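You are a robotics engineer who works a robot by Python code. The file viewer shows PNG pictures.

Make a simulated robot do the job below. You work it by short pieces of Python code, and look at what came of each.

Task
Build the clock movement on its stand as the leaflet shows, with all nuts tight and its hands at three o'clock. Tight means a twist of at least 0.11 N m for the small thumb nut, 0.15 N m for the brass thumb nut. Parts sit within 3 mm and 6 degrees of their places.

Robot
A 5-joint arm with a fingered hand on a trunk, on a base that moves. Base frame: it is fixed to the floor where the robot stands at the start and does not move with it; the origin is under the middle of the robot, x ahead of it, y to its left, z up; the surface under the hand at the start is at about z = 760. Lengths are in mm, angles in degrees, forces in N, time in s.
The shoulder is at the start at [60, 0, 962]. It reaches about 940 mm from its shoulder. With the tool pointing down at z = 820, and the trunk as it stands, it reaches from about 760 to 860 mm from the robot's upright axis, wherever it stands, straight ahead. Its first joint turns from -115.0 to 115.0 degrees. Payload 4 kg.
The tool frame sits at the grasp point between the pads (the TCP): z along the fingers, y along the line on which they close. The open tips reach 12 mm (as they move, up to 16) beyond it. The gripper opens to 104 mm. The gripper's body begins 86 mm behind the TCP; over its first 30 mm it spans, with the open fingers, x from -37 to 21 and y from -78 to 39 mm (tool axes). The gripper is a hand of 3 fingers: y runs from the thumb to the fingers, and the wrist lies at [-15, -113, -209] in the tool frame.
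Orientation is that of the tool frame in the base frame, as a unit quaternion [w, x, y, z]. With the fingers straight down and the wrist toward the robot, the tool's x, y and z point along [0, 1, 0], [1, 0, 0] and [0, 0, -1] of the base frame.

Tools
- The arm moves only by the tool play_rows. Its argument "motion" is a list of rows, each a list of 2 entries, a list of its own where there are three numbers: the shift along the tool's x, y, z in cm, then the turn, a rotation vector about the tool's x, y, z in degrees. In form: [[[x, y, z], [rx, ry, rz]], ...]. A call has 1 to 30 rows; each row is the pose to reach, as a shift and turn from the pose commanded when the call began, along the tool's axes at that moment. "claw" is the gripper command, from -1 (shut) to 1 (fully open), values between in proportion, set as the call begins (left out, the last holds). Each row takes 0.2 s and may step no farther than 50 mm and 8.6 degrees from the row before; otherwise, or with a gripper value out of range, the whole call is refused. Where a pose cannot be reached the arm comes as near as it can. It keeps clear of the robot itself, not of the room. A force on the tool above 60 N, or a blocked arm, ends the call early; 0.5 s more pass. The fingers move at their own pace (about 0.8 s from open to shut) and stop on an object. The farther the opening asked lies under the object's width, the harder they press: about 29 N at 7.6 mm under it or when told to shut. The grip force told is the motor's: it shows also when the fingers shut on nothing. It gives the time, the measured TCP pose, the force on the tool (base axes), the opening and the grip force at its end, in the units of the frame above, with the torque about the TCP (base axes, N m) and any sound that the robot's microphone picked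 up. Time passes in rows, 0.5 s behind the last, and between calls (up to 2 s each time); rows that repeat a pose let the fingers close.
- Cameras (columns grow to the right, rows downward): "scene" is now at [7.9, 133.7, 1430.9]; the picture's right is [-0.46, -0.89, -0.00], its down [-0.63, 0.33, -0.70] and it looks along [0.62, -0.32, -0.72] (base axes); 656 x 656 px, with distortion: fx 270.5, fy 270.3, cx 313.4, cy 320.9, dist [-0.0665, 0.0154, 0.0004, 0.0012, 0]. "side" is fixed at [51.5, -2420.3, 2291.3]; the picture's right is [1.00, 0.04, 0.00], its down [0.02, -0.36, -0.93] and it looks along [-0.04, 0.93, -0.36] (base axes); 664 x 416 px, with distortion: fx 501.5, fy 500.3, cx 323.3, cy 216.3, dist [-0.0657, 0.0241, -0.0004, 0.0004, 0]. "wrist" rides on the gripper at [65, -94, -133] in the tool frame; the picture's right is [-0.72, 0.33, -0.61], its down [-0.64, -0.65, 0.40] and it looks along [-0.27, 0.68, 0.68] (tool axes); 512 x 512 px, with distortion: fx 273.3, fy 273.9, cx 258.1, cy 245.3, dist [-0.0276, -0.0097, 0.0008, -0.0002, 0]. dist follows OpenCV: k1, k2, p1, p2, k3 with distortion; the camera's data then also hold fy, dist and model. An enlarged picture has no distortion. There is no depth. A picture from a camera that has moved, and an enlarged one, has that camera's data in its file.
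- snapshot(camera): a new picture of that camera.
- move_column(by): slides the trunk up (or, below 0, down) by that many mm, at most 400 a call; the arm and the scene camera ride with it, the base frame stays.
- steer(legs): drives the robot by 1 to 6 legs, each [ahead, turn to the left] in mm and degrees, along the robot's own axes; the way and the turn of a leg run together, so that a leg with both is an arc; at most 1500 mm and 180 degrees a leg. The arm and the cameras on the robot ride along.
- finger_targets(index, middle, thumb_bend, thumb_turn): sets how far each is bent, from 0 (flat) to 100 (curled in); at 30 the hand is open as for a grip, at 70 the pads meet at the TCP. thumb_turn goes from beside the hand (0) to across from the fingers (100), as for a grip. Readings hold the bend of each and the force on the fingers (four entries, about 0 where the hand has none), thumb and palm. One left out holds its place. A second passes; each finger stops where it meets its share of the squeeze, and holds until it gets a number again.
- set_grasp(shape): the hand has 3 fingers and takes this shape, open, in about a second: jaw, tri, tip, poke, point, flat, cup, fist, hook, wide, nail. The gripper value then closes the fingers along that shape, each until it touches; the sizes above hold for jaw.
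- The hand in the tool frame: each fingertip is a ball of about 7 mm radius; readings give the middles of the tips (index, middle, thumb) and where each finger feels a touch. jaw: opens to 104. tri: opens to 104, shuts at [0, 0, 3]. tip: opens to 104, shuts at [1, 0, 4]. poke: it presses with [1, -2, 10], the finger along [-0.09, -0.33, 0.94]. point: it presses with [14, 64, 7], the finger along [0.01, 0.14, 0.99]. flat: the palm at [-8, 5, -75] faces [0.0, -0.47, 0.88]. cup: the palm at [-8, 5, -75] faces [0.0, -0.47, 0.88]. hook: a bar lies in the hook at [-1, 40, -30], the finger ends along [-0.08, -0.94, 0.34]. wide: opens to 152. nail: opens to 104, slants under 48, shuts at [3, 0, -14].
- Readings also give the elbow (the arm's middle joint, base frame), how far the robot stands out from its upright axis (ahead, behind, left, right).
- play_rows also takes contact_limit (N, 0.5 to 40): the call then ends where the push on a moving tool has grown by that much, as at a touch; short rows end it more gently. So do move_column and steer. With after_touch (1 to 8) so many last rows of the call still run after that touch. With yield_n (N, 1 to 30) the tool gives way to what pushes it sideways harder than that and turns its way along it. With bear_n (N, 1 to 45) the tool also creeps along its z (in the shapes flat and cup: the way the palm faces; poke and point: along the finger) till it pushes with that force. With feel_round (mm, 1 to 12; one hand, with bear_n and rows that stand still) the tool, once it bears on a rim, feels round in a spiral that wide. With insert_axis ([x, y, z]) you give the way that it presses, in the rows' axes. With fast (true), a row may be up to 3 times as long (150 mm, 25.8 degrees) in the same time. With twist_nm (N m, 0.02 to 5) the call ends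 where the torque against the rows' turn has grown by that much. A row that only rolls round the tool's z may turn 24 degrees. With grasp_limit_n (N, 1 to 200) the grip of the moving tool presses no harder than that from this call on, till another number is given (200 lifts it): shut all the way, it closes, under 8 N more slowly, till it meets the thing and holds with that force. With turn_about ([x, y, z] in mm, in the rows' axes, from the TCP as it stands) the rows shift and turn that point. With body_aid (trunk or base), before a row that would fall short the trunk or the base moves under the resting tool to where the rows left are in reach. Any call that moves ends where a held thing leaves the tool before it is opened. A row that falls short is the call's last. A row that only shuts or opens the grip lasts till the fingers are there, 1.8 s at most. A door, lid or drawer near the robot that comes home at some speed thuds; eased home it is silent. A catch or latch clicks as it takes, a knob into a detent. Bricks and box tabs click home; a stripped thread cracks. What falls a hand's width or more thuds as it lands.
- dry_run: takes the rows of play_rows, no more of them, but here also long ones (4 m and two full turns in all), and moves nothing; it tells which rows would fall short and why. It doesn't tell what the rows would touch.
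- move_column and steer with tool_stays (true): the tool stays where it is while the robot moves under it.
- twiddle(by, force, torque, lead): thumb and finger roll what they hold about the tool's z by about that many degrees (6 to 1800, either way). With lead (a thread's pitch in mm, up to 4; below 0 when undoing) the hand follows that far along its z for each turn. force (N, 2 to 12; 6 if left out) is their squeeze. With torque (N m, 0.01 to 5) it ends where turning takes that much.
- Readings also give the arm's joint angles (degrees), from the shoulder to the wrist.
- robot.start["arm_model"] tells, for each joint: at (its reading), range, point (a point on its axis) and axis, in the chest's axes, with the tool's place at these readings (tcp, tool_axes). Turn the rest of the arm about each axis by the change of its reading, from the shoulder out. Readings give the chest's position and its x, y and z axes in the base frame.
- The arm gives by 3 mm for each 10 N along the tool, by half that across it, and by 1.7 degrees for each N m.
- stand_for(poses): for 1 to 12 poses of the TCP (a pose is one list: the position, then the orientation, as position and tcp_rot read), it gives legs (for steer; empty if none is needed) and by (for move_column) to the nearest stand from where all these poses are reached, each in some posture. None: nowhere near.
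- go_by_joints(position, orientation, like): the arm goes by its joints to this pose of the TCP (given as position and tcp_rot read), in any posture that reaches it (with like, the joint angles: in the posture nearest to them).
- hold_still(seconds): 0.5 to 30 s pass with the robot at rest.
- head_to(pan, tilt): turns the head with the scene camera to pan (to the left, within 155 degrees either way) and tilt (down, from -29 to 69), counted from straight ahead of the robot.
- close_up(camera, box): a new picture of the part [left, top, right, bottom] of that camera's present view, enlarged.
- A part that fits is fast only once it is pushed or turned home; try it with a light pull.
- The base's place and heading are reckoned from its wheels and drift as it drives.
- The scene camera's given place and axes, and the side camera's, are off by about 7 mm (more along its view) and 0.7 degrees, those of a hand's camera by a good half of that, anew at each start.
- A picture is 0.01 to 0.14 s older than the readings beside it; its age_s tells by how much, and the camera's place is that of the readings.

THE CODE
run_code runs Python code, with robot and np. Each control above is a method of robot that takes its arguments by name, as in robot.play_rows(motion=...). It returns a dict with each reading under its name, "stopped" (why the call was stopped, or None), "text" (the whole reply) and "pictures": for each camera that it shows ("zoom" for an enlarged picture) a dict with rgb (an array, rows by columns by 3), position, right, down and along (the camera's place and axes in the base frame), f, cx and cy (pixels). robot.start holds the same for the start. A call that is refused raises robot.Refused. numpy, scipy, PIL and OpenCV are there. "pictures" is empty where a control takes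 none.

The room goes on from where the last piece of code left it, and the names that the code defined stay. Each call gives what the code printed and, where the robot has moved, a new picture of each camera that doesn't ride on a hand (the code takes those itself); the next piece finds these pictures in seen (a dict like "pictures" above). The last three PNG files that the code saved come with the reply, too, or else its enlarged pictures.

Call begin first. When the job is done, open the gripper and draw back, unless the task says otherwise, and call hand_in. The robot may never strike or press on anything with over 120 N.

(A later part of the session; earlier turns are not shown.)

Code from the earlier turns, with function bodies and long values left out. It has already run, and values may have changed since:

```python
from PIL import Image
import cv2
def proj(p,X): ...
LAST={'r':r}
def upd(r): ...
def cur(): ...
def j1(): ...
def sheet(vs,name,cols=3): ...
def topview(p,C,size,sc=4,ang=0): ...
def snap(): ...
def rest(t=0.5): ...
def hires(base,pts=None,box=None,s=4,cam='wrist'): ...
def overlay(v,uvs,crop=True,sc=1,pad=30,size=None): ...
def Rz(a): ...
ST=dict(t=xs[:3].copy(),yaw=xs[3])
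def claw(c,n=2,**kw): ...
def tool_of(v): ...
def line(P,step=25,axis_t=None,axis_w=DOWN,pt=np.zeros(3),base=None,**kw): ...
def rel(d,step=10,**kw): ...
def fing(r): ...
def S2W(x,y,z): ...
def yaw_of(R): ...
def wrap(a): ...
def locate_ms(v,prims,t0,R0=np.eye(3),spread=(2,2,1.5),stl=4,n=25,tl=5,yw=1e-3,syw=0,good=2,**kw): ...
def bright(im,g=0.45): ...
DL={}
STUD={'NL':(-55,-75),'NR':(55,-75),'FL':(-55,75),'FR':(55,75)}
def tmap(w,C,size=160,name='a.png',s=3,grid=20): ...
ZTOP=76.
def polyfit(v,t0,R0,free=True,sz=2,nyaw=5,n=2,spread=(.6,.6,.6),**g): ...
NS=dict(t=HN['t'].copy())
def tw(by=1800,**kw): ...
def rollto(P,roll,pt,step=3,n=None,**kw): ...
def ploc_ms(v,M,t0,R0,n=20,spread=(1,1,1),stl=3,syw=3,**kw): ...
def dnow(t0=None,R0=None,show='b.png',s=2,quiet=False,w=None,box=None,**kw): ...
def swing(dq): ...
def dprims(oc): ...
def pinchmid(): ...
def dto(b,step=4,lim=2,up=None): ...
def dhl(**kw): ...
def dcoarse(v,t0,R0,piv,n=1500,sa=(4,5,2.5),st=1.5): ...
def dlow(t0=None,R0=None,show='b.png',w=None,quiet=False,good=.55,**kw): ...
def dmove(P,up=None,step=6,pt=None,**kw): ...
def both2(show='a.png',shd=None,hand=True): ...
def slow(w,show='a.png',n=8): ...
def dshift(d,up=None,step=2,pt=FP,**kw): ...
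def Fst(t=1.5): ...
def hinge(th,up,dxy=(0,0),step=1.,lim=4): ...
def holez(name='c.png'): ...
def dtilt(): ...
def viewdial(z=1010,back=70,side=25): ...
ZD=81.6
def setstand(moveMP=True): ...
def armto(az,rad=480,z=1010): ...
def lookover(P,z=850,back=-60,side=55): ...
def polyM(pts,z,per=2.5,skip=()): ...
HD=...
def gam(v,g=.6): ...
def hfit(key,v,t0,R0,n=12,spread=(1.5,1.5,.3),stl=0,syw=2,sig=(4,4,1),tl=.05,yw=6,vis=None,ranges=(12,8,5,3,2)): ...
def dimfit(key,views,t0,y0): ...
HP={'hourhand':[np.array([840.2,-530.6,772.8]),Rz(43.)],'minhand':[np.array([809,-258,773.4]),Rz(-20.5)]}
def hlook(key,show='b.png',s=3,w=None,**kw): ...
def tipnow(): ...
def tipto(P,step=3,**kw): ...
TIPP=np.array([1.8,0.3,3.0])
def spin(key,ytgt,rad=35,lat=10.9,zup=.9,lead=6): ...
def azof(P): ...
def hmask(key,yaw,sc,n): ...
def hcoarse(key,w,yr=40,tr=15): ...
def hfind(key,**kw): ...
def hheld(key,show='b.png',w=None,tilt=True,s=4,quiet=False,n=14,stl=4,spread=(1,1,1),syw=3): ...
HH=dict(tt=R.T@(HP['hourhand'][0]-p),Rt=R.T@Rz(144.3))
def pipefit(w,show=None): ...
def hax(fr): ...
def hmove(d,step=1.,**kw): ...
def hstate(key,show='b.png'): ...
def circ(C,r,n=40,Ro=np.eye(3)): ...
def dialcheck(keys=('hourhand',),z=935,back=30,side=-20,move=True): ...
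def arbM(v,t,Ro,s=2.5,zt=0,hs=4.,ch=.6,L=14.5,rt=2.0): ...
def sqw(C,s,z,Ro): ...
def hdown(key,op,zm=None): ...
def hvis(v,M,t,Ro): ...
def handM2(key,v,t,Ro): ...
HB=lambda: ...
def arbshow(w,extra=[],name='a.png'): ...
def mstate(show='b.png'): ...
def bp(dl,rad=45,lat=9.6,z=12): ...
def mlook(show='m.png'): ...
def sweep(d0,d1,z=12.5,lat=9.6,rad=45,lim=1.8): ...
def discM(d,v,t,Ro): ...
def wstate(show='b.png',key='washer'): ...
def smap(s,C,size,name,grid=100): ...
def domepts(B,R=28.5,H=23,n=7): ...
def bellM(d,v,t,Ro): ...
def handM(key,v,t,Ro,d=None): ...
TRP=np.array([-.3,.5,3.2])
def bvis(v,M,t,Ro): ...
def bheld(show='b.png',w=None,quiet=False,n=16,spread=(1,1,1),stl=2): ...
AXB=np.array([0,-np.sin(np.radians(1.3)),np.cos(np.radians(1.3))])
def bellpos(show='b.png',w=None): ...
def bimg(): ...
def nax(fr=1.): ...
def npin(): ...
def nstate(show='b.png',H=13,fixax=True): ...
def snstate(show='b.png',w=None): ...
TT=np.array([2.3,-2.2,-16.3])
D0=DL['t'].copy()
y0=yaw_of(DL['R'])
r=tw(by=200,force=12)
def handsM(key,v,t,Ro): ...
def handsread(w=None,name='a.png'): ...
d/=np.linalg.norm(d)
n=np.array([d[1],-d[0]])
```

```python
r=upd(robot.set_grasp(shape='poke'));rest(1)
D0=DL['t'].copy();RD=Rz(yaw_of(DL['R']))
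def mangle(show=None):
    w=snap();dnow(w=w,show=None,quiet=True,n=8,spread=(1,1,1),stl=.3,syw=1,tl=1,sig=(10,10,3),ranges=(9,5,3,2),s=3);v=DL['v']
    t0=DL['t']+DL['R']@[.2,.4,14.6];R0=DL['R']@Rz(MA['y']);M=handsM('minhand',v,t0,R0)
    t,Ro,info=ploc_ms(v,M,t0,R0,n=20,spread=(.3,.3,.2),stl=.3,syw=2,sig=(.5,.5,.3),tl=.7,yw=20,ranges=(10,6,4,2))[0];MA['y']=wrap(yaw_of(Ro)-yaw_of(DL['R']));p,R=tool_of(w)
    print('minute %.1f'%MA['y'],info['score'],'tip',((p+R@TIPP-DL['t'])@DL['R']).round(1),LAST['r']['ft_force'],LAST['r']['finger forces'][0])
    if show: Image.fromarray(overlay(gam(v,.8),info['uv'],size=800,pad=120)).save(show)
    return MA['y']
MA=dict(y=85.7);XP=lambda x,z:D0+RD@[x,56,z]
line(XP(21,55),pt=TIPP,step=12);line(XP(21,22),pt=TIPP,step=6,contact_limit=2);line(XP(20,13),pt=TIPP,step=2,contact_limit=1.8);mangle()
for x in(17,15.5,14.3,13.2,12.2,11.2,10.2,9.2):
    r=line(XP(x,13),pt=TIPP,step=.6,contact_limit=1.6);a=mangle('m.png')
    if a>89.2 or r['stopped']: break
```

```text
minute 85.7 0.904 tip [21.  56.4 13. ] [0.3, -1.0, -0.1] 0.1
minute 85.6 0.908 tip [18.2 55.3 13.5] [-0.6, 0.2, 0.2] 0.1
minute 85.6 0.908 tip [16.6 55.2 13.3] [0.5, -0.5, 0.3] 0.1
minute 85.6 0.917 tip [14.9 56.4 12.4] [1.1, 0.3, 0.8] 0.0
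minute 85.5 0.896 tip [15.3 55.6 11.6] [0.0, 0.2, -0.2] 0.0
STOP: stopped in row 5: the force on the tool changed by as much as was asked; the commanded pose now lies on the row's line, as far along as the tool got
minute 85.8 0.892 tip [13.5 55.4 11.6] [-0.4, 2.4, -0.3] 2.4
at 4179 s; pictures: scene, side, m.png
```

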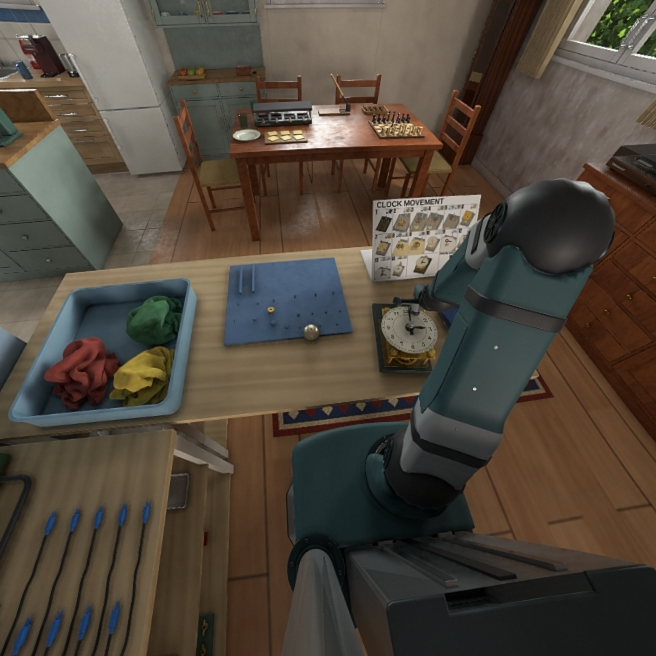

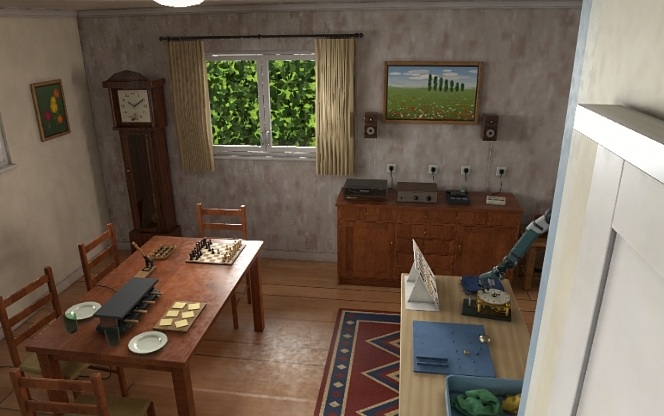

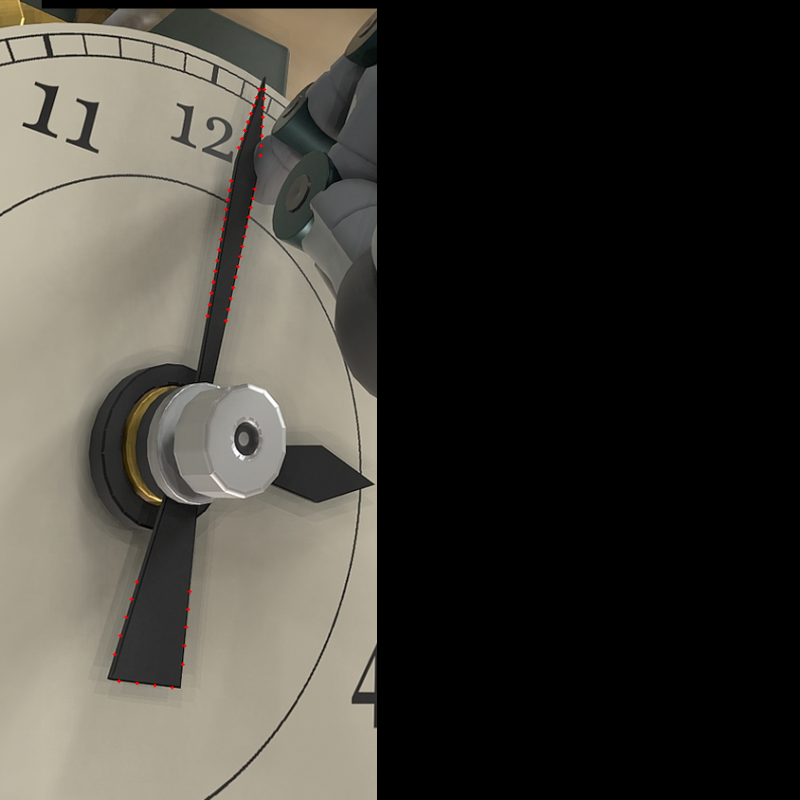

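```python
line(XP(20,13),pt=TIPP,step=1.5);line(XP(22,60),pt=TIPP,step=8)
d=ST['t'][:2]-j1()[:2];d/=np.linalg.norm(d);n=np.array([d[1],-d[0]]);line([*(ST['t'][:2]+35*d+75*n),985],step=12)
w=snap();handsread(w,'h.png');snstate(None,w=w)
ims=[];OB={}
for k,(x,y) in list(STUD.items())+[('post',(0.1,126.4))]:
    z=(ZTOP if k!='post' else 66)-ZD;C=DL['t']+DL['R']@[x,y,z];uv=proj(w,C)
    if (uv<8).any() or (uv>503).any(): continue
    v=hires(w,[C+[a,b,0] for a in(-9,9) for b in(-9,9)],s=6);im,f=topview(v,C,16,sc=25,ang=yaw_of(DL['R'])-90);im=bright(im.astype(np.uint8),.7).copy()
    cv2.line(im,(199,0),(199,399),(255,0,0),1);cv2.line(im,(0,199),(399,199),(255,0,0),1);cv2.putText(im,k,(5,20),0,.7,(255,255,0),2);ims.append(im)
sheet(ims,'a.png',3)
```

```text
dial [952.1  11.  865.7] yaw 83.8 tilt [ 0.3 -0.1] 0.7 tips [[81.7, 13.9, 117.4], [89.4, 3.9, 167.6], [75.6, 12.4, 161.4]]
hourhand angle in dial -0.9 [-0.8  0.6  8. ] 0.978
minhand angle in dial 85.6 [ 0.7  0.7 14.7] 0.943
nut top over dial 31.38 off [0.3 0.5] yaw 25.5 in tool [ 69.2 -47.   89.1] 0.74
at 4185 s; pictures: scene, side, h.png, a.png
```

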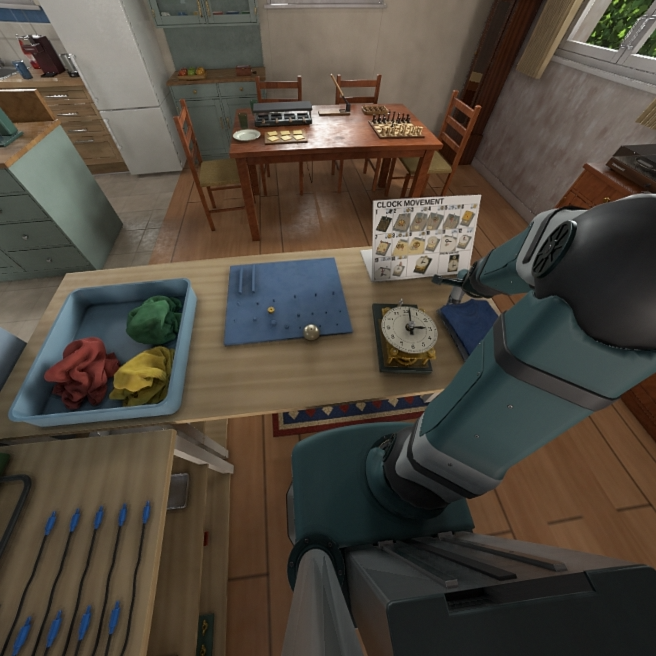

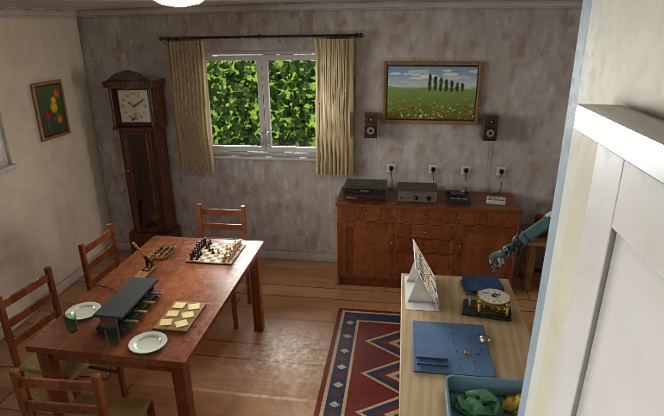

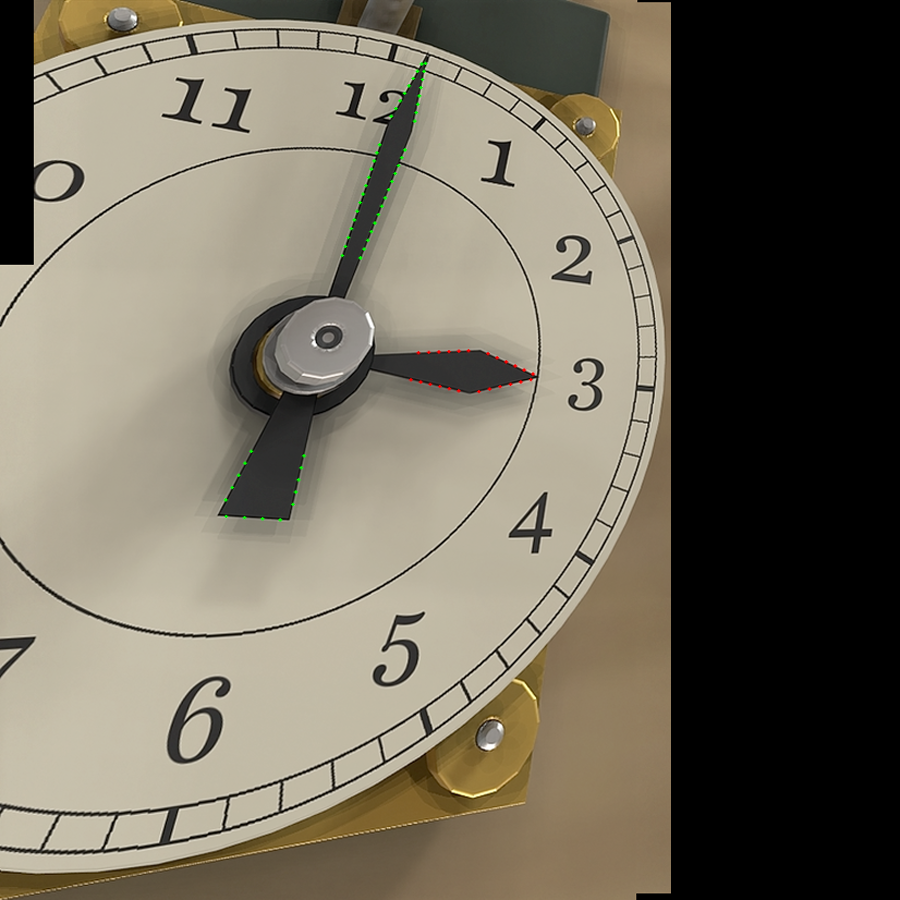

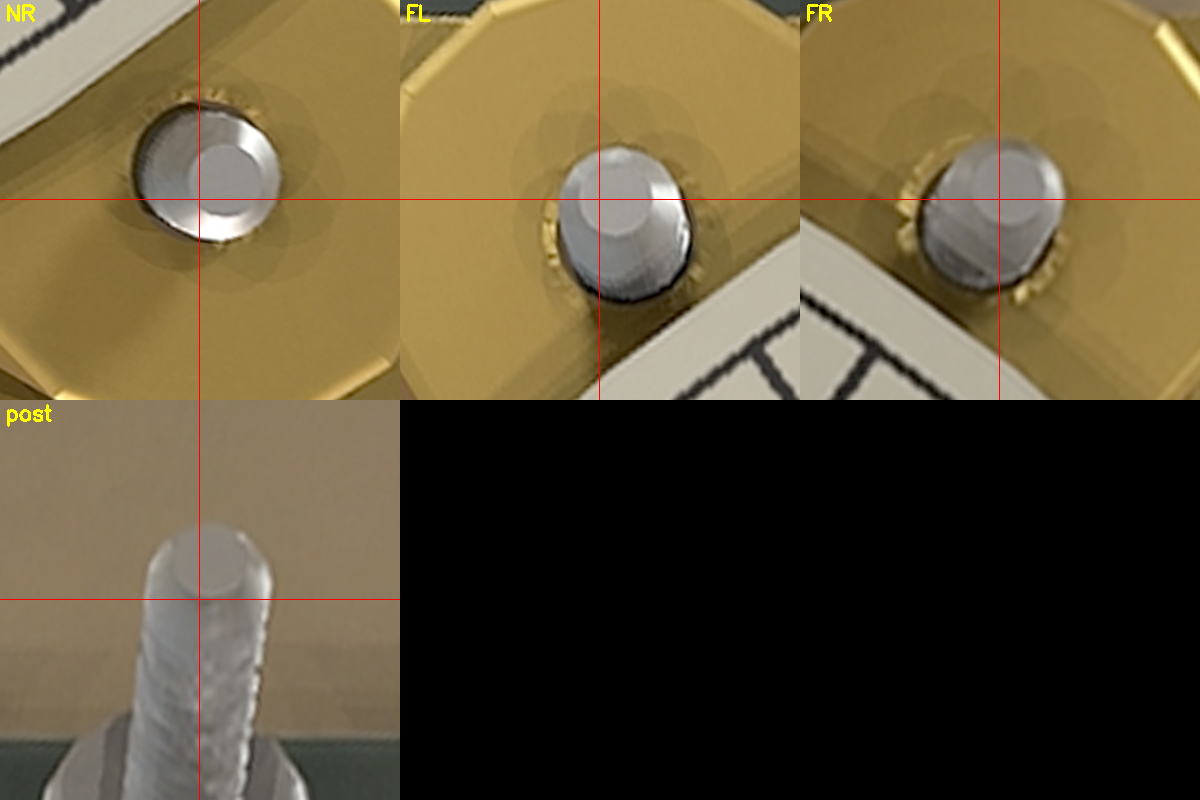

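```python
line([900,-170,985],step=22);line([800,-400,900],step=22)
r=upd(robot.set_grasp(shape='tri'));r=claw(34/52-1,4,grasp_limit_n=200);fing(r)
GB=dict(h=10.);P=np.array([782,-424,780.7]);TRP2=np.array([-.3,1.2,3.2])
def nutfit(P,sp=2.5,show='a.png',g=GB,w=None):
    w=snap() if w is None else w;rr=g.get('R',11)+9;v=hires(w,[P+[a,b,c] for a in(-rr,rr) for b in(-rr,rr) for c in(-12,3)],s=5)
    if sp>1.5:
        pr=[('far',0,0,-.3,g.get('R',11)-.25,16,85),('near',0,0,-.2,g.get('R',11)-.4,12,75),('circ',0,0,0,g.get('rb',2.6),10),('near',0,0,-g['h']+.3,g.get('R',11)-.2,9,65)]
        P,_,_=locate_ms(v,pr,P,n=25,stl=0,tl=.05,spread=(sp,sp,.3),sig=(5,5,.7),ranges=(14,9,6,4,3))
    t,Ro,info=polyfit(v,P,np.eye(3),free=False,sz=1.,nyaw=6,n=3,**g);p,R=tool_of(w)
    if show: Image.fromarray(overlay(v,info['uv'],size=600,pad=120)).save(show)
    print('nut',t.round(1),'in tool',(R.T@(t-p)).round(1),info['score']);return t,R.T@(t-p),info['score']
line(P+[0,0,30],pt=TRP2,step=12,contact_limit=3);t,e,s=nutfit(P)
line(t+[0,0,10],pt=TRP2,step=5,contact_limit=2);t,e,s=nutfit(t,1)
```

```text
w 33.1 gf 0.0 ff [0.0, 0.1, 0.0, 0.0, 0.0, 0.0] tips [[7.8, 23.8, 4.3], [-8.1, 24.6, 4.2], [-0.2, -25.0, 2.9]] F [-0.5, 0.5, -0.6] M [0.0, 0.02, -0.01] []
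nut [ 784.9 -424.5  779.9] in tool [ 1.2 -1.6 33.4] 0.76
nut [ 784.8 -424.6  779.6] in tool [-0.4  1.3 15. ] 0.72
at 4200 s; pictures: scene, side, a.png
```

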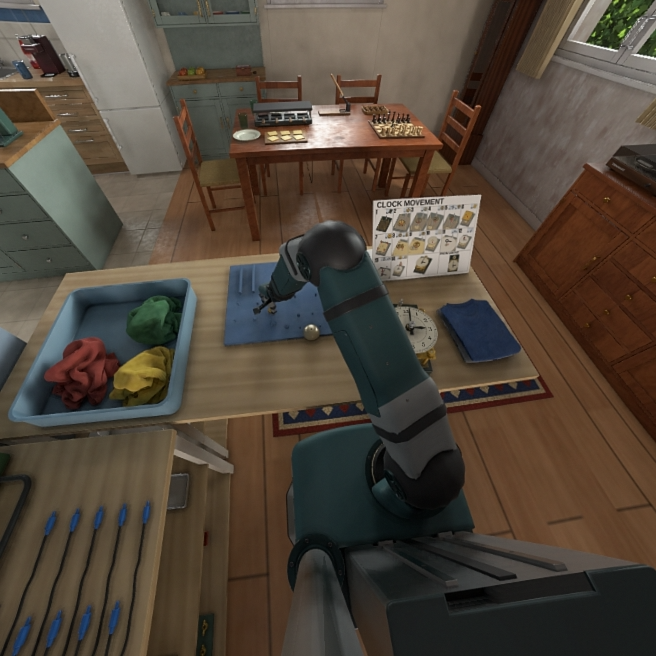

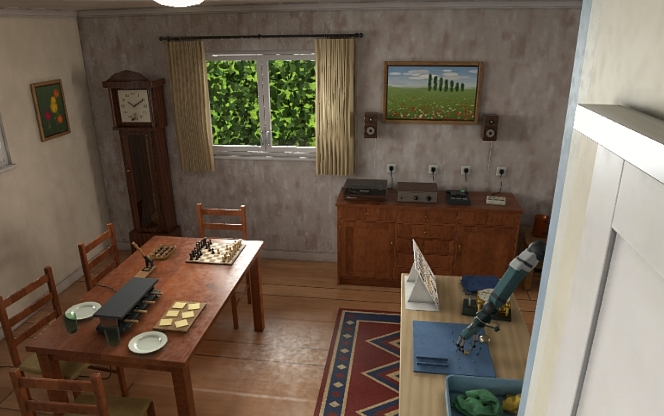

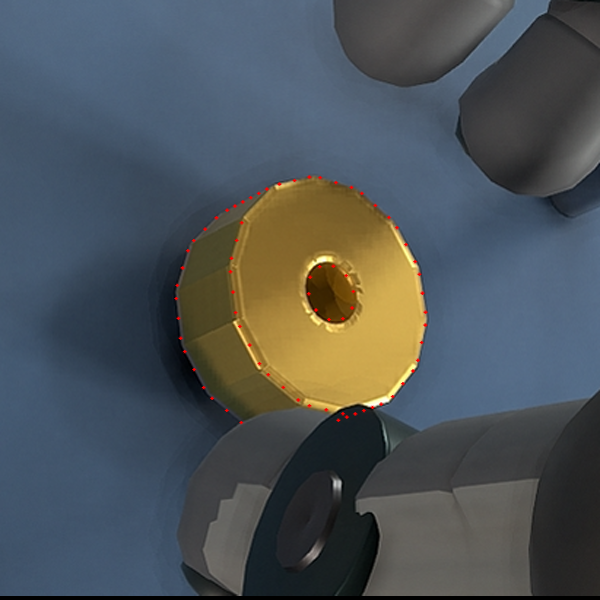

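```python
p,R=cur();P=p+R@TRP2
line([P[0],P[1],782],pt=TRP2,step=3,contact_limit=2);r=line([P[0],P[1],771],pt=TRP2,step=1,contact_limit=1.8);p,R=cur();print((p+R@TRP2).round(1));fing(r)
rel([0,0,.5]);r=claw(-1,6,grasp_limit_n=4);r=claw(-1,3,grasp_limit_n=8);fing(r)
r=rel([0,0,18],step=3);fing(r);p,R=cur();t,e,s=nutfit(p+R@np.array([0,1,.5]),1,'a.png')
if s>.5 and r['grip_width']>8:
    p,R=cur();P=p+R@TRP2;line([P[0],P[1],815],pt=TRP2,step=6);line([735,-200,815],pt=TRP2,step=16,contact_limit=None) if False else line([735,-200,815],pt=TRP2,step=16)
    line([725,-90,812],pt=TRP2,step=14);fing(LAST['r']);Image.fromarray(snap()['rgb']).resize((900,900)).save('b.png')
```

```text
STOP: stopped in row 6: the force on the tool changed by as much as was asked; the commanded pose now lies on the row's line, as far along as the tool got
[ 785.8 -425.6  778.7]
  w 33.8 gf 0.3 ff [0.6, 0.0, 0.0, 0.1, 0.0, 0.0] tips [[8.8, 23.8, 4.1], [-8.1, 24.6, 4.2], [-0.2, -25.0, 2.9]] F [-0.8, -0.1, 0.5] M [0.0, 0.0, -0.02] [('touch', [[12.4, 24.7, 12.0], None, None])]
  w 8.6 gf 8.5 ff [4.4, 4.4, 0.0, 0.1, 9.2, 0.1] tips [[8.9, 10.2, 4.8], [-9.5, 12.3, 3.8], [1.4, -16.0, 3.3]] F [0.4, -1.1, -0.3] M [0.0, -0.01, 0.01] [('touch', [[6.3, 6.2, 4.6], [-6.9, 7.0, 3.3], [0.3, -10.4, 2.7]])]
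  w 9.1 gf 8.5 ff [4.8, 4.4, 0.0, 0.1, 9.0, 0.0] tips [[9.0, 9.2, 4.7], [-9.5, 12.3, 3.8], [-0.7, -17.0, 3.0]] F [-0.2, -0.1, -0.2] M [-0.02, 0.04, -0.01] [('touch', [[6.9, 5.0, 3.8], [-7.0, 6.9, 3.4], [-0.8, -11.4, 3.3]])]
nut [ 786.9 -420.6  798.9] in tool [-2.1 -1.5  1.7] 0.27
at 4208 s; pictures: scene, side, a.png
```

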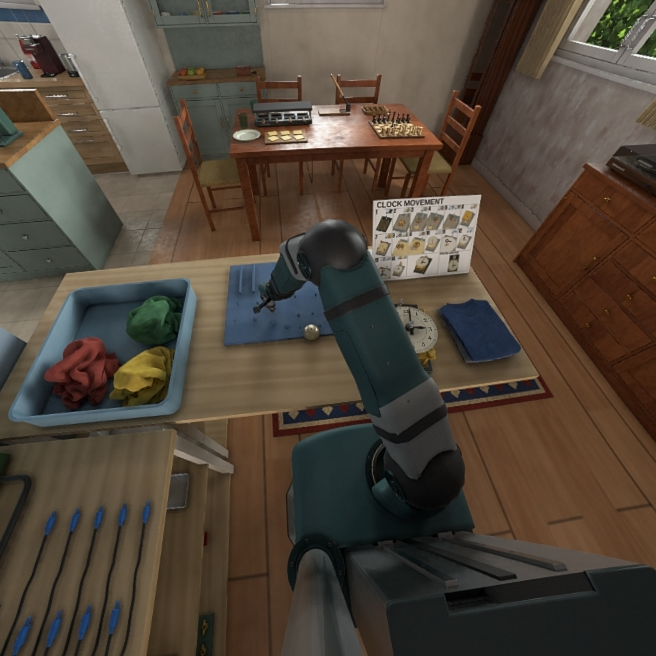

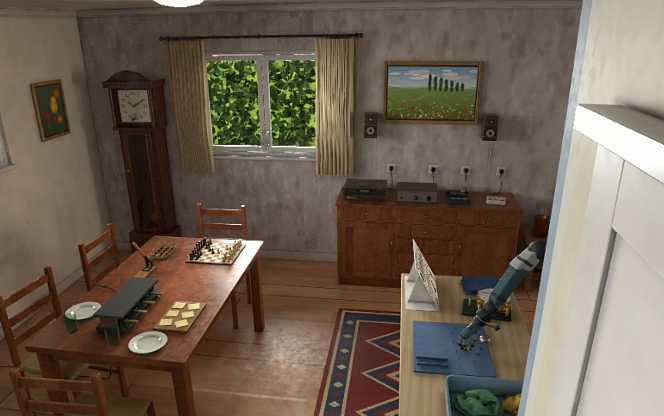

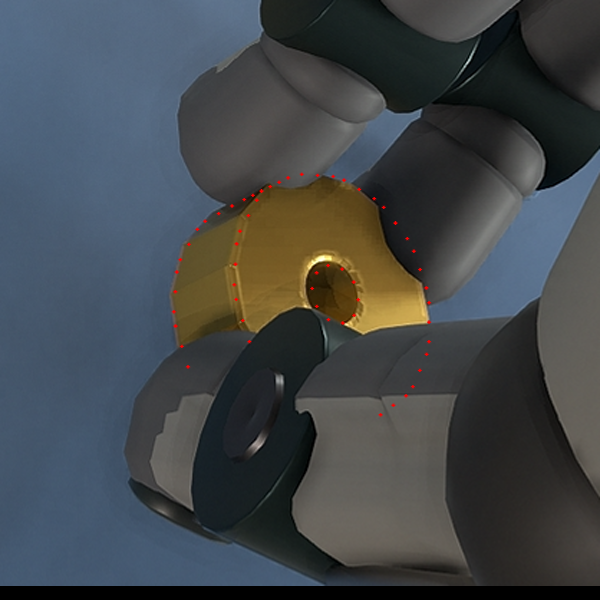

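```python
p,R=cur();P=p+R@TRP2;line([P[0],P[1],812],pt=TRP2,step=6);line([735,-200,812],pt=TRP2,step=18)
r=line([722,-70,815],pt=TRP2,step=14);fing(r)
r=line([720,160,815],pt=TRP2,step=10,contact_limit=4);fing(r)
Image.fromarray(snap()['rgb']).resize((900,900)).save('b.png')
```

```text
w 9.2 gf 7.8 ff [5.7, 5.3, 0.1, 0.0, 9.6, 0.1] tips [[9.0, 9.2, 4.7], [-8.0, 11.5, 4.2], [-0.7, -17.0, 3.0]] F [0.0, -0.7, -0.6] M [0.02, 0.01, 0.01] [('touch', [[6.2, 5.4, 4.2], [-6.7, 7.3, 3.9], [-0.4, -12.1, 3.0]])]
  w 9.3 gf 5.9 ff [5.0, 3.7, 0.1, 0.0, 7.4, 0.0] tips [[9.0, 9.2, 4.7], [-9.2, 11.5, 4.5], [-0.7, -17.0, 3.0]] F [-0.6, -0.6, -0.8] M [-0.01, 0.02, 0.0] [('touch', [[6.5, 5.6, 3.4], [-6.3, 6.3, 4.4], [-0.8, -12.4, 2.8]])]
at 4225 s; pictures: scene, side, b.png
```

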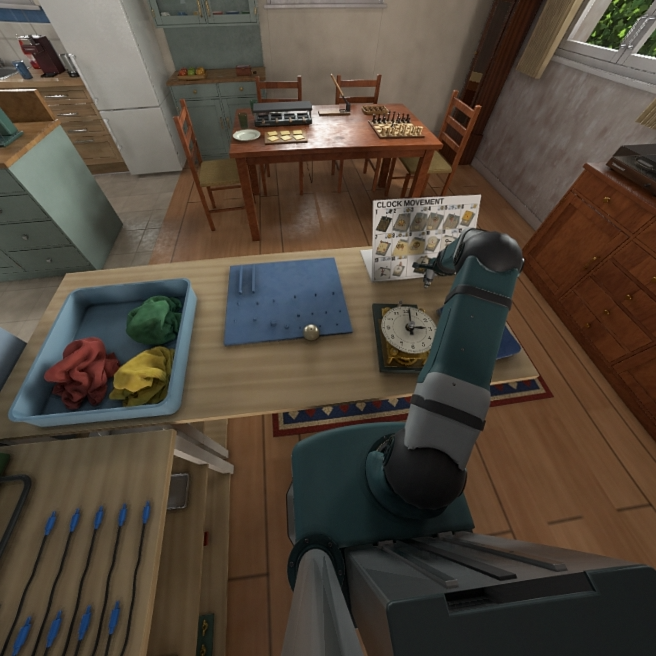

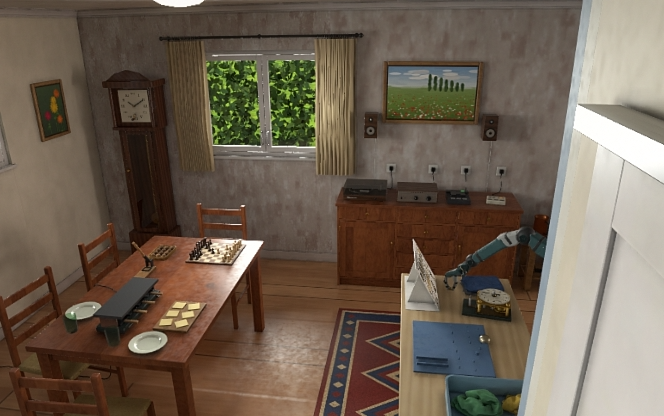

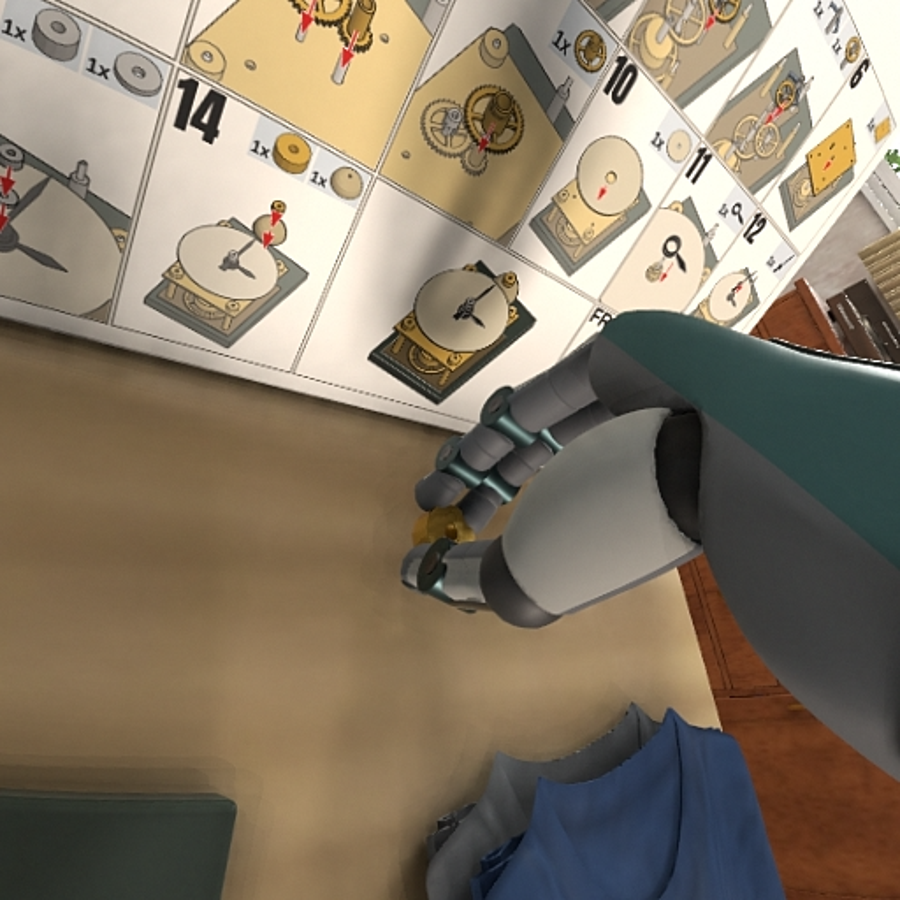

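```python
line([715,155,780],pt=TRP2,step=6,contact_limit=3);r=line([715,155,762],pt=TRP2,step=1,contact_limit=2);p,R=cur();print((p+R@TRP2).round(1));fing(r)
r=claw(30/52-1,5,grasp_limit_n=200);rel([0,0,22],step=4);t,e,s=nutfit(np.array([716,154,771.]),2.5);N5=t.copy()
rel([0,0,45],step=10);w=snap();tmap(w,[720,230,758.5],size=260,name='b.png')
```

```text
STOP: stopped in row 15: the force on the tool changed by as much as was asked; the commanded pose now lies on the row's line, as far along as the tool got
[714.2 154.4 769.6]
  w 9.5 gf 6.1 ff [5.6, 4.1, 0.1, 0.0, 7.9, 0.0] tips [[9.1, 9.4, 5.4], [-7.5, 12.0, 3.8], [0.8, -16.7, 3.0]] F [-0.3, -0.8, 0.6] M [-0.01, 0.02, 0.0] [('touch', [[6.6, 5.5, 4.7], [-6.1, 8.1, 4.0], [0.6, -11.4, 3.4]])]
nut [718.  154.3 770.3] in tool [-1.3 -1.  23.4] 0.71
at 4235 s; pictures: scene, side, a.png, b.png
```

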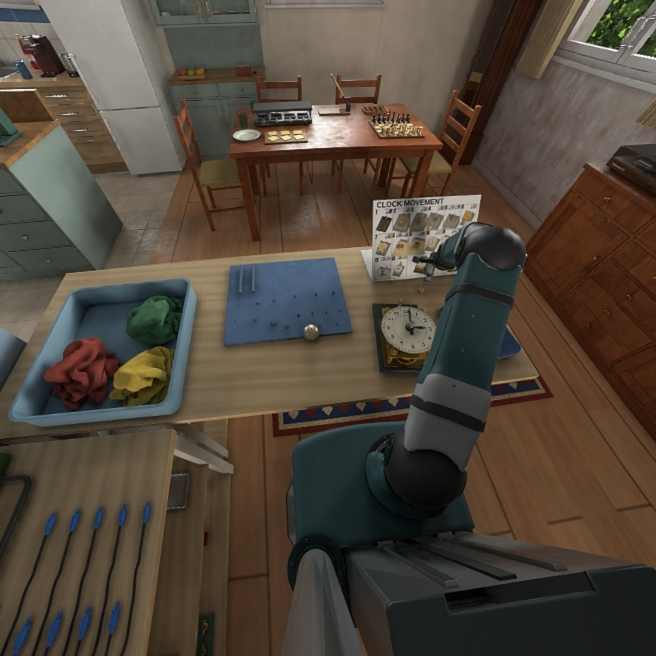

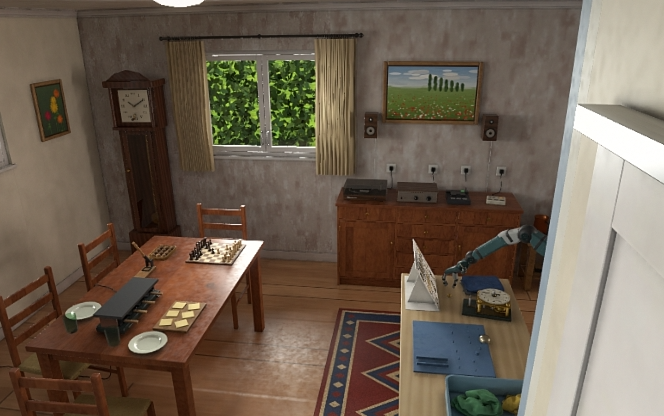

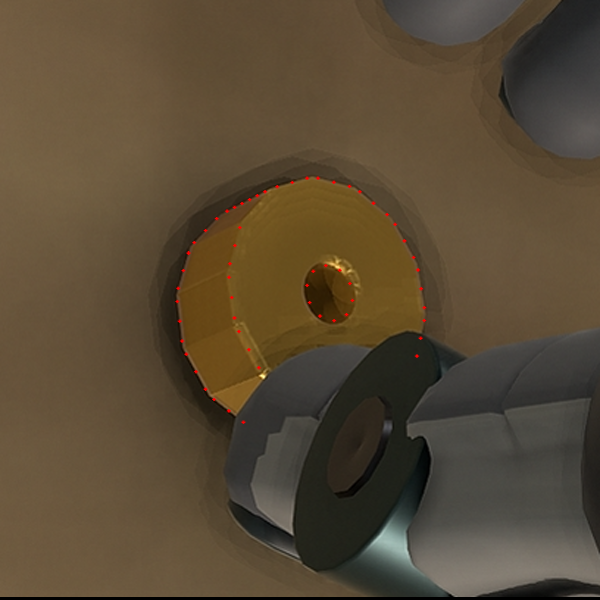

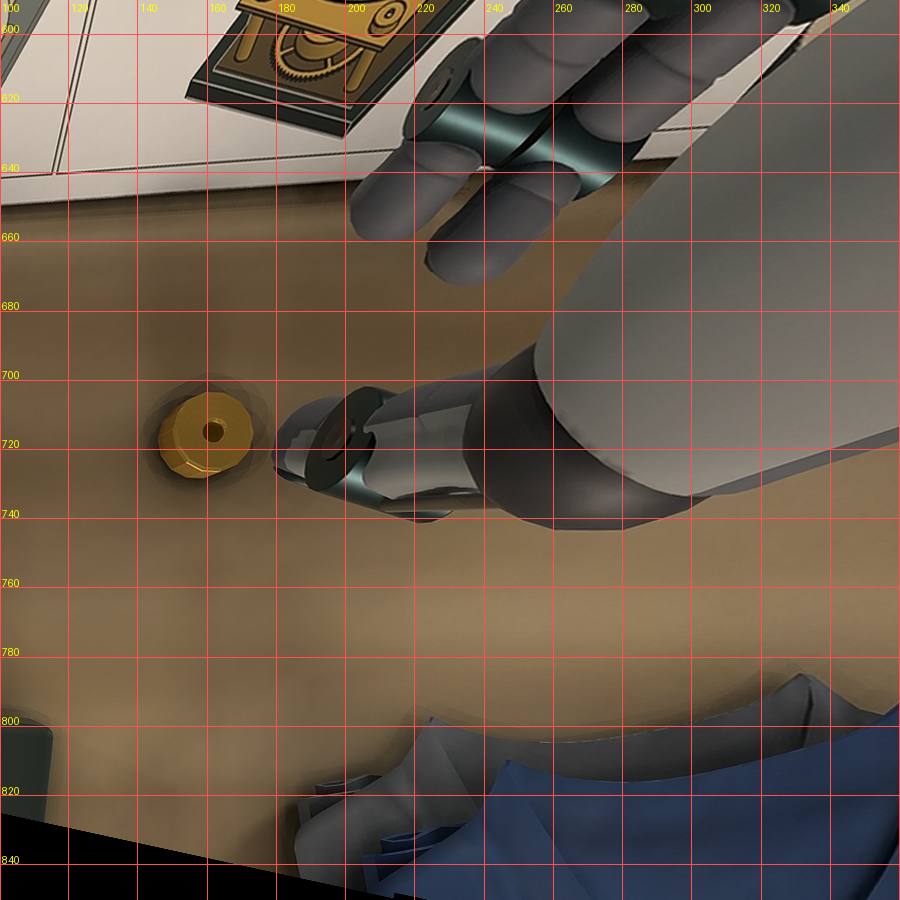

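```python
import inspect
r=rest();print(r['text'])
print(AXB,TRP,TRP2,HP['bell'],N5,HH)
```

```text
clock: 4235.7
position: [716.2, 154.0, 838.9]
tcp_rot: [0.0, -0.523, 0.852, -0.001]
ft_force: [-0.5, 0.0, 0.2]
mean force: [0.26, -0.02, 0.2]
moment: [0.01, 0.0, 0.02]
grip_width: 27.5
grip_force: 0.0
shape: tri
bend: [57.0, 58.0, 60.0, 100.0]
finger forces: [0.0, 0.0, 0.1, 0.0, 0.0, 0.0]
fingertips: [[9.5, 23.0, 4.5], [-8.3, 21.7, 3.8], [0.6, -22.8, 4.5]]
joint angles: [28.1, 55.1, 0.0, 78.2, 0.0, 9.7, 0.1]
elbow: [1076.7, -14.5, 1264.2]
trunk travel left (down, up): [-614.0, 376.0]
robot x, y, heading: [1403.0, -146.5, -179.0]
stands out: [735.0, 286.0, 326.0, 357.0]
chest position: [1403.8, -146.7, 1100.7]
chest axes: [[-0.9998, -0.0192, 0.0], [0.0192, -0.9998, 0.0], [0.0, 0.0, 1.0]]
head pan, tilt: [-5.1, 55.0]
[ 0.   -0.02  1.  ] [-0.3  0.5  3.2] [-0.3  1.2  3.2] [array([ 885.45, -287.37,  791.59]), array([[ 1.,  0.,  0.],
       [ 0.,  1., -0.],
       [-0.,  0.,  1.]])] [718.05 154.34 770.35] {'tt': array([ 2.82, -4.18, -3.86]), 'Rt': array([[ 0.26, -0.97,  0.  ],
       [-0.97, -0.26,  0.02],
       [-0.02, -0.01, -1.  ]]), 't': array([ 863.86, -358.91,  804.25]), 'R': array([[ 1.  , -0.  , -0.03],
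       [-0.  ,  0.99, -0.17],
       [ 0.03,  0.17,  0.98]])}
at 4236 s; pictures: scene, side
```

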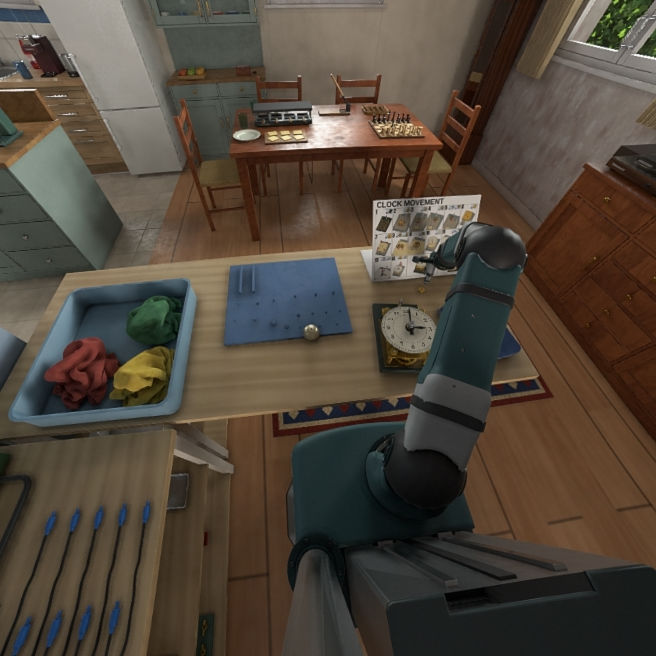

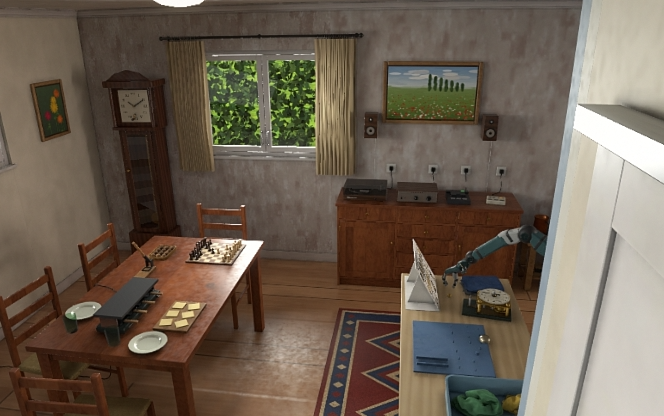

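```python
line([716,154,930],step=20)
line([760,-150,930],step=25)
B=HP['bell'][0]
claw(60/52-1,3)
line([B[0],B[1],B[2]+45],axis_t=AXB,pt=np.array([0,-.5,0]),step=20)
e=bellpos('a.png')
s=robot.snapshot(camera='scene')['pictures']['scene']
z=robot.close_up(camera='scene',box=[365,185,490,290])['pictures']['zoom']
Image.fromarray(z['rgb']).resize((1000,int(1000*z['rgb'].shape[0]/z['rgb'].shape[1])),Image.LANCZOS).save('b.png')
Image.fromarray(snap()['rgb']).resize((800,800)).save('c.png')
print(LAST['r']['position'],LAST['r']['fingertips'])
```

```text
bell [ 885.8 -287.1  791.3] in tool [ 0.2 -3.5 46.1] 0.509
[883.1, -287.1, 837.7] [[9.6, 36.9, 3.8], [-8.1, 36.5, 3.9], [-1.1, -37.8, 4.4]]
at 4245 s; pictures: scene, side, a.png, b.png, c.png
```

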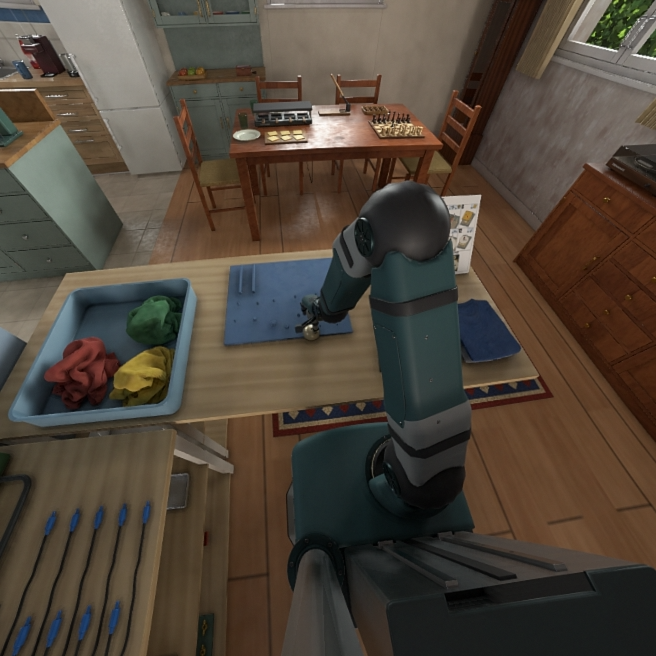

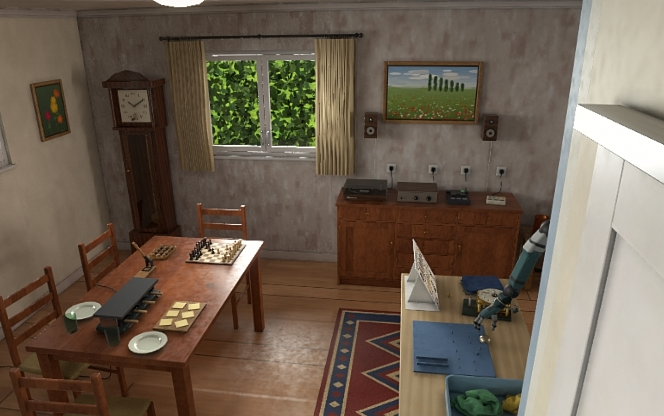

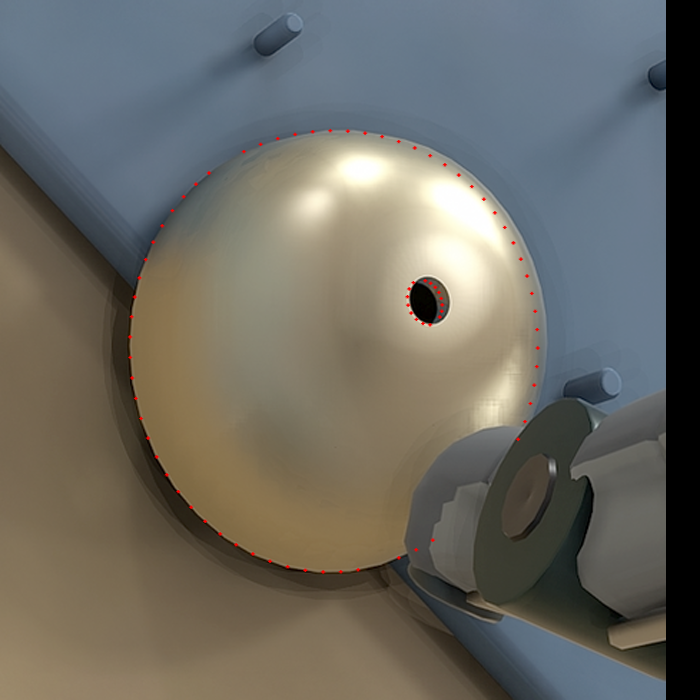

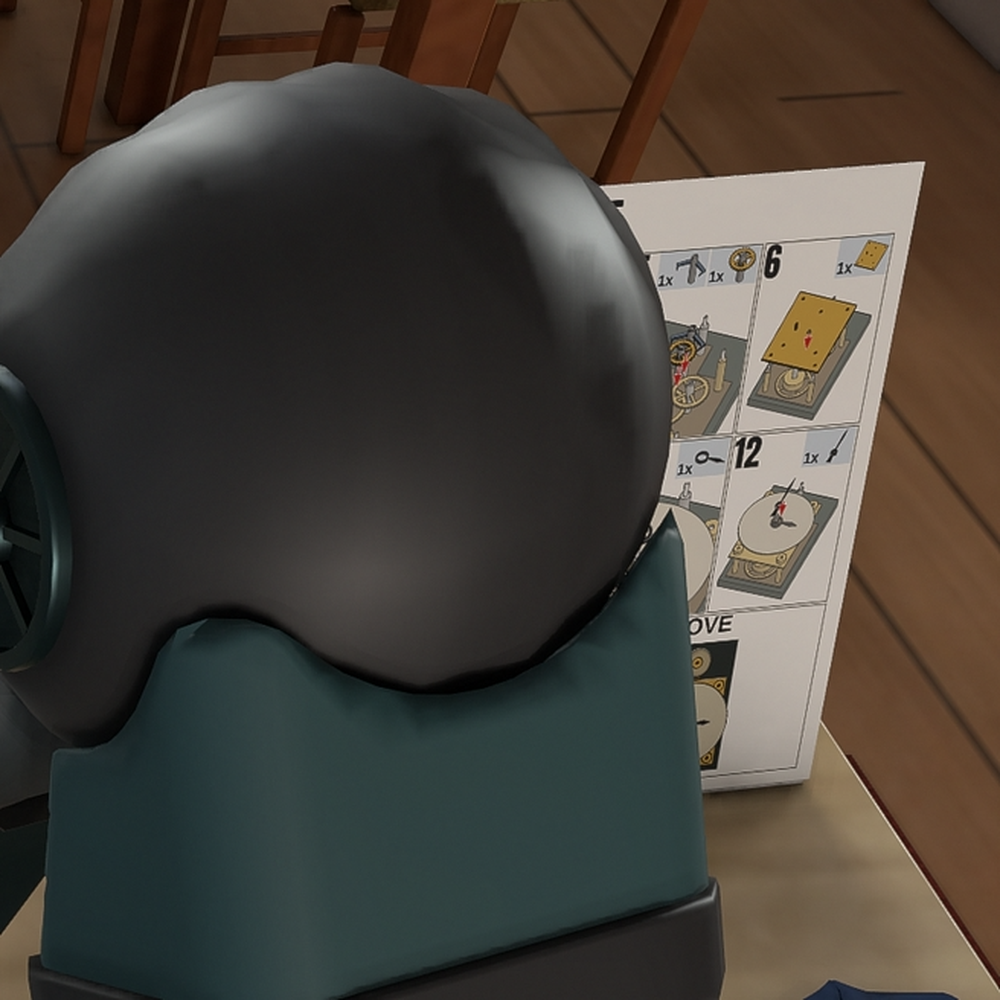

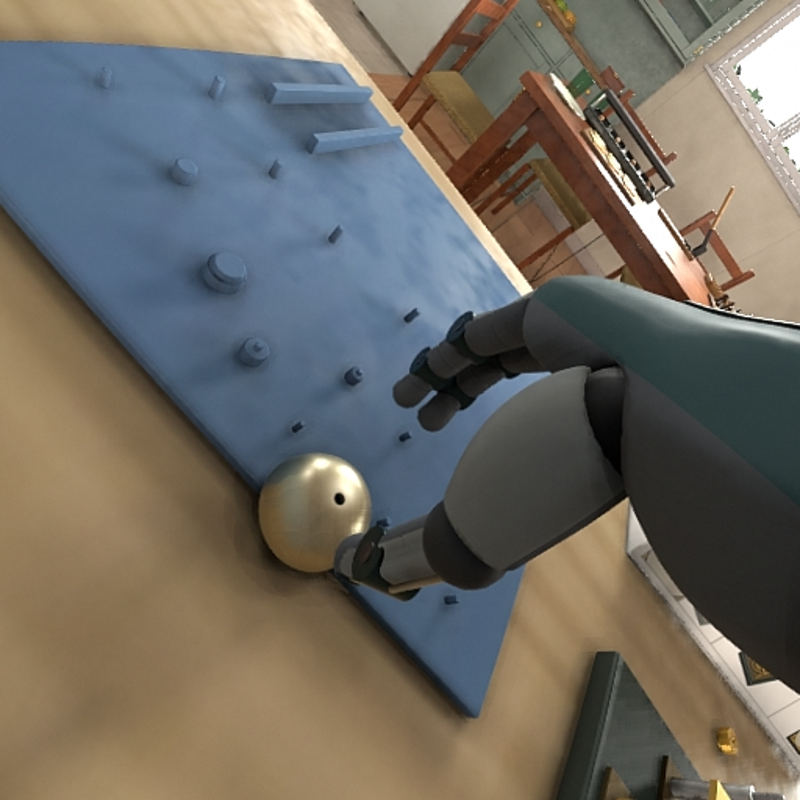

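```python
AX6=np.array([0,-np.sin(np.radians(6)),np.cos(np.radians(6))])
B=HP['bell'][0].copy();d=B[:2]-j1()[:2];d/=np.linalg.norm(d)
C=np.r_[B[:2]+.4*d,0]
PT=np.array([0,-.5,4.])
line([C[0],C[1],800],axis_t=AX6,pt=PT,step=10)
e=bellpos('a.png');B=HP['bell'][0].copy();C=np.r_[B[:2]+.4*d,0]
line([C[0],C[1],780],axis_t=AX6,pt=PT,step=5,contact_limit=2.5)
r=line([C[0],C[1],768],axis_t=AX6,pt=PT,step=1.2,contact_limit=2);fing(r)
p,R=cur();print('tips world',(p+np.array(r['fingertips'])@R.T).round(1))
e=bellpos('b.png')
```

```text
bell [ 886.5 -286.3  790.9] in tool [-1.1 -1.9 11.2] 0.512
STOP: stopped in row 8: the force on the tool changed by as much as was asked; the commanded pose now lies on the row's line, as far along as the tool got
  w 62.5 gf 0.2 ff [0.1, 0.6, 0.1, 0.0, 0.0, 0.0] tips [[9.6, 36.9, 3.8], [-8.7, 37.2, 4.6], [-1.4, -38.3, 3.2]] F [-0.4, -0.4, 0.9] M [0.02, 0.01, 0.01] [('touch', [None, [-12.3, 36.8, 12.2], None])]
tips world [[ 853.2 -304.6  777.6]
 [ 848.1 -287.   776.9]
 [ 922.7 -274.6  770.1]]
bell [ 885.6 -285.9  790.8] in tool [ -0.3   2.5 -13.6] 0.3
at 4249 s; pictures: scene, side, a.png, b.png
```

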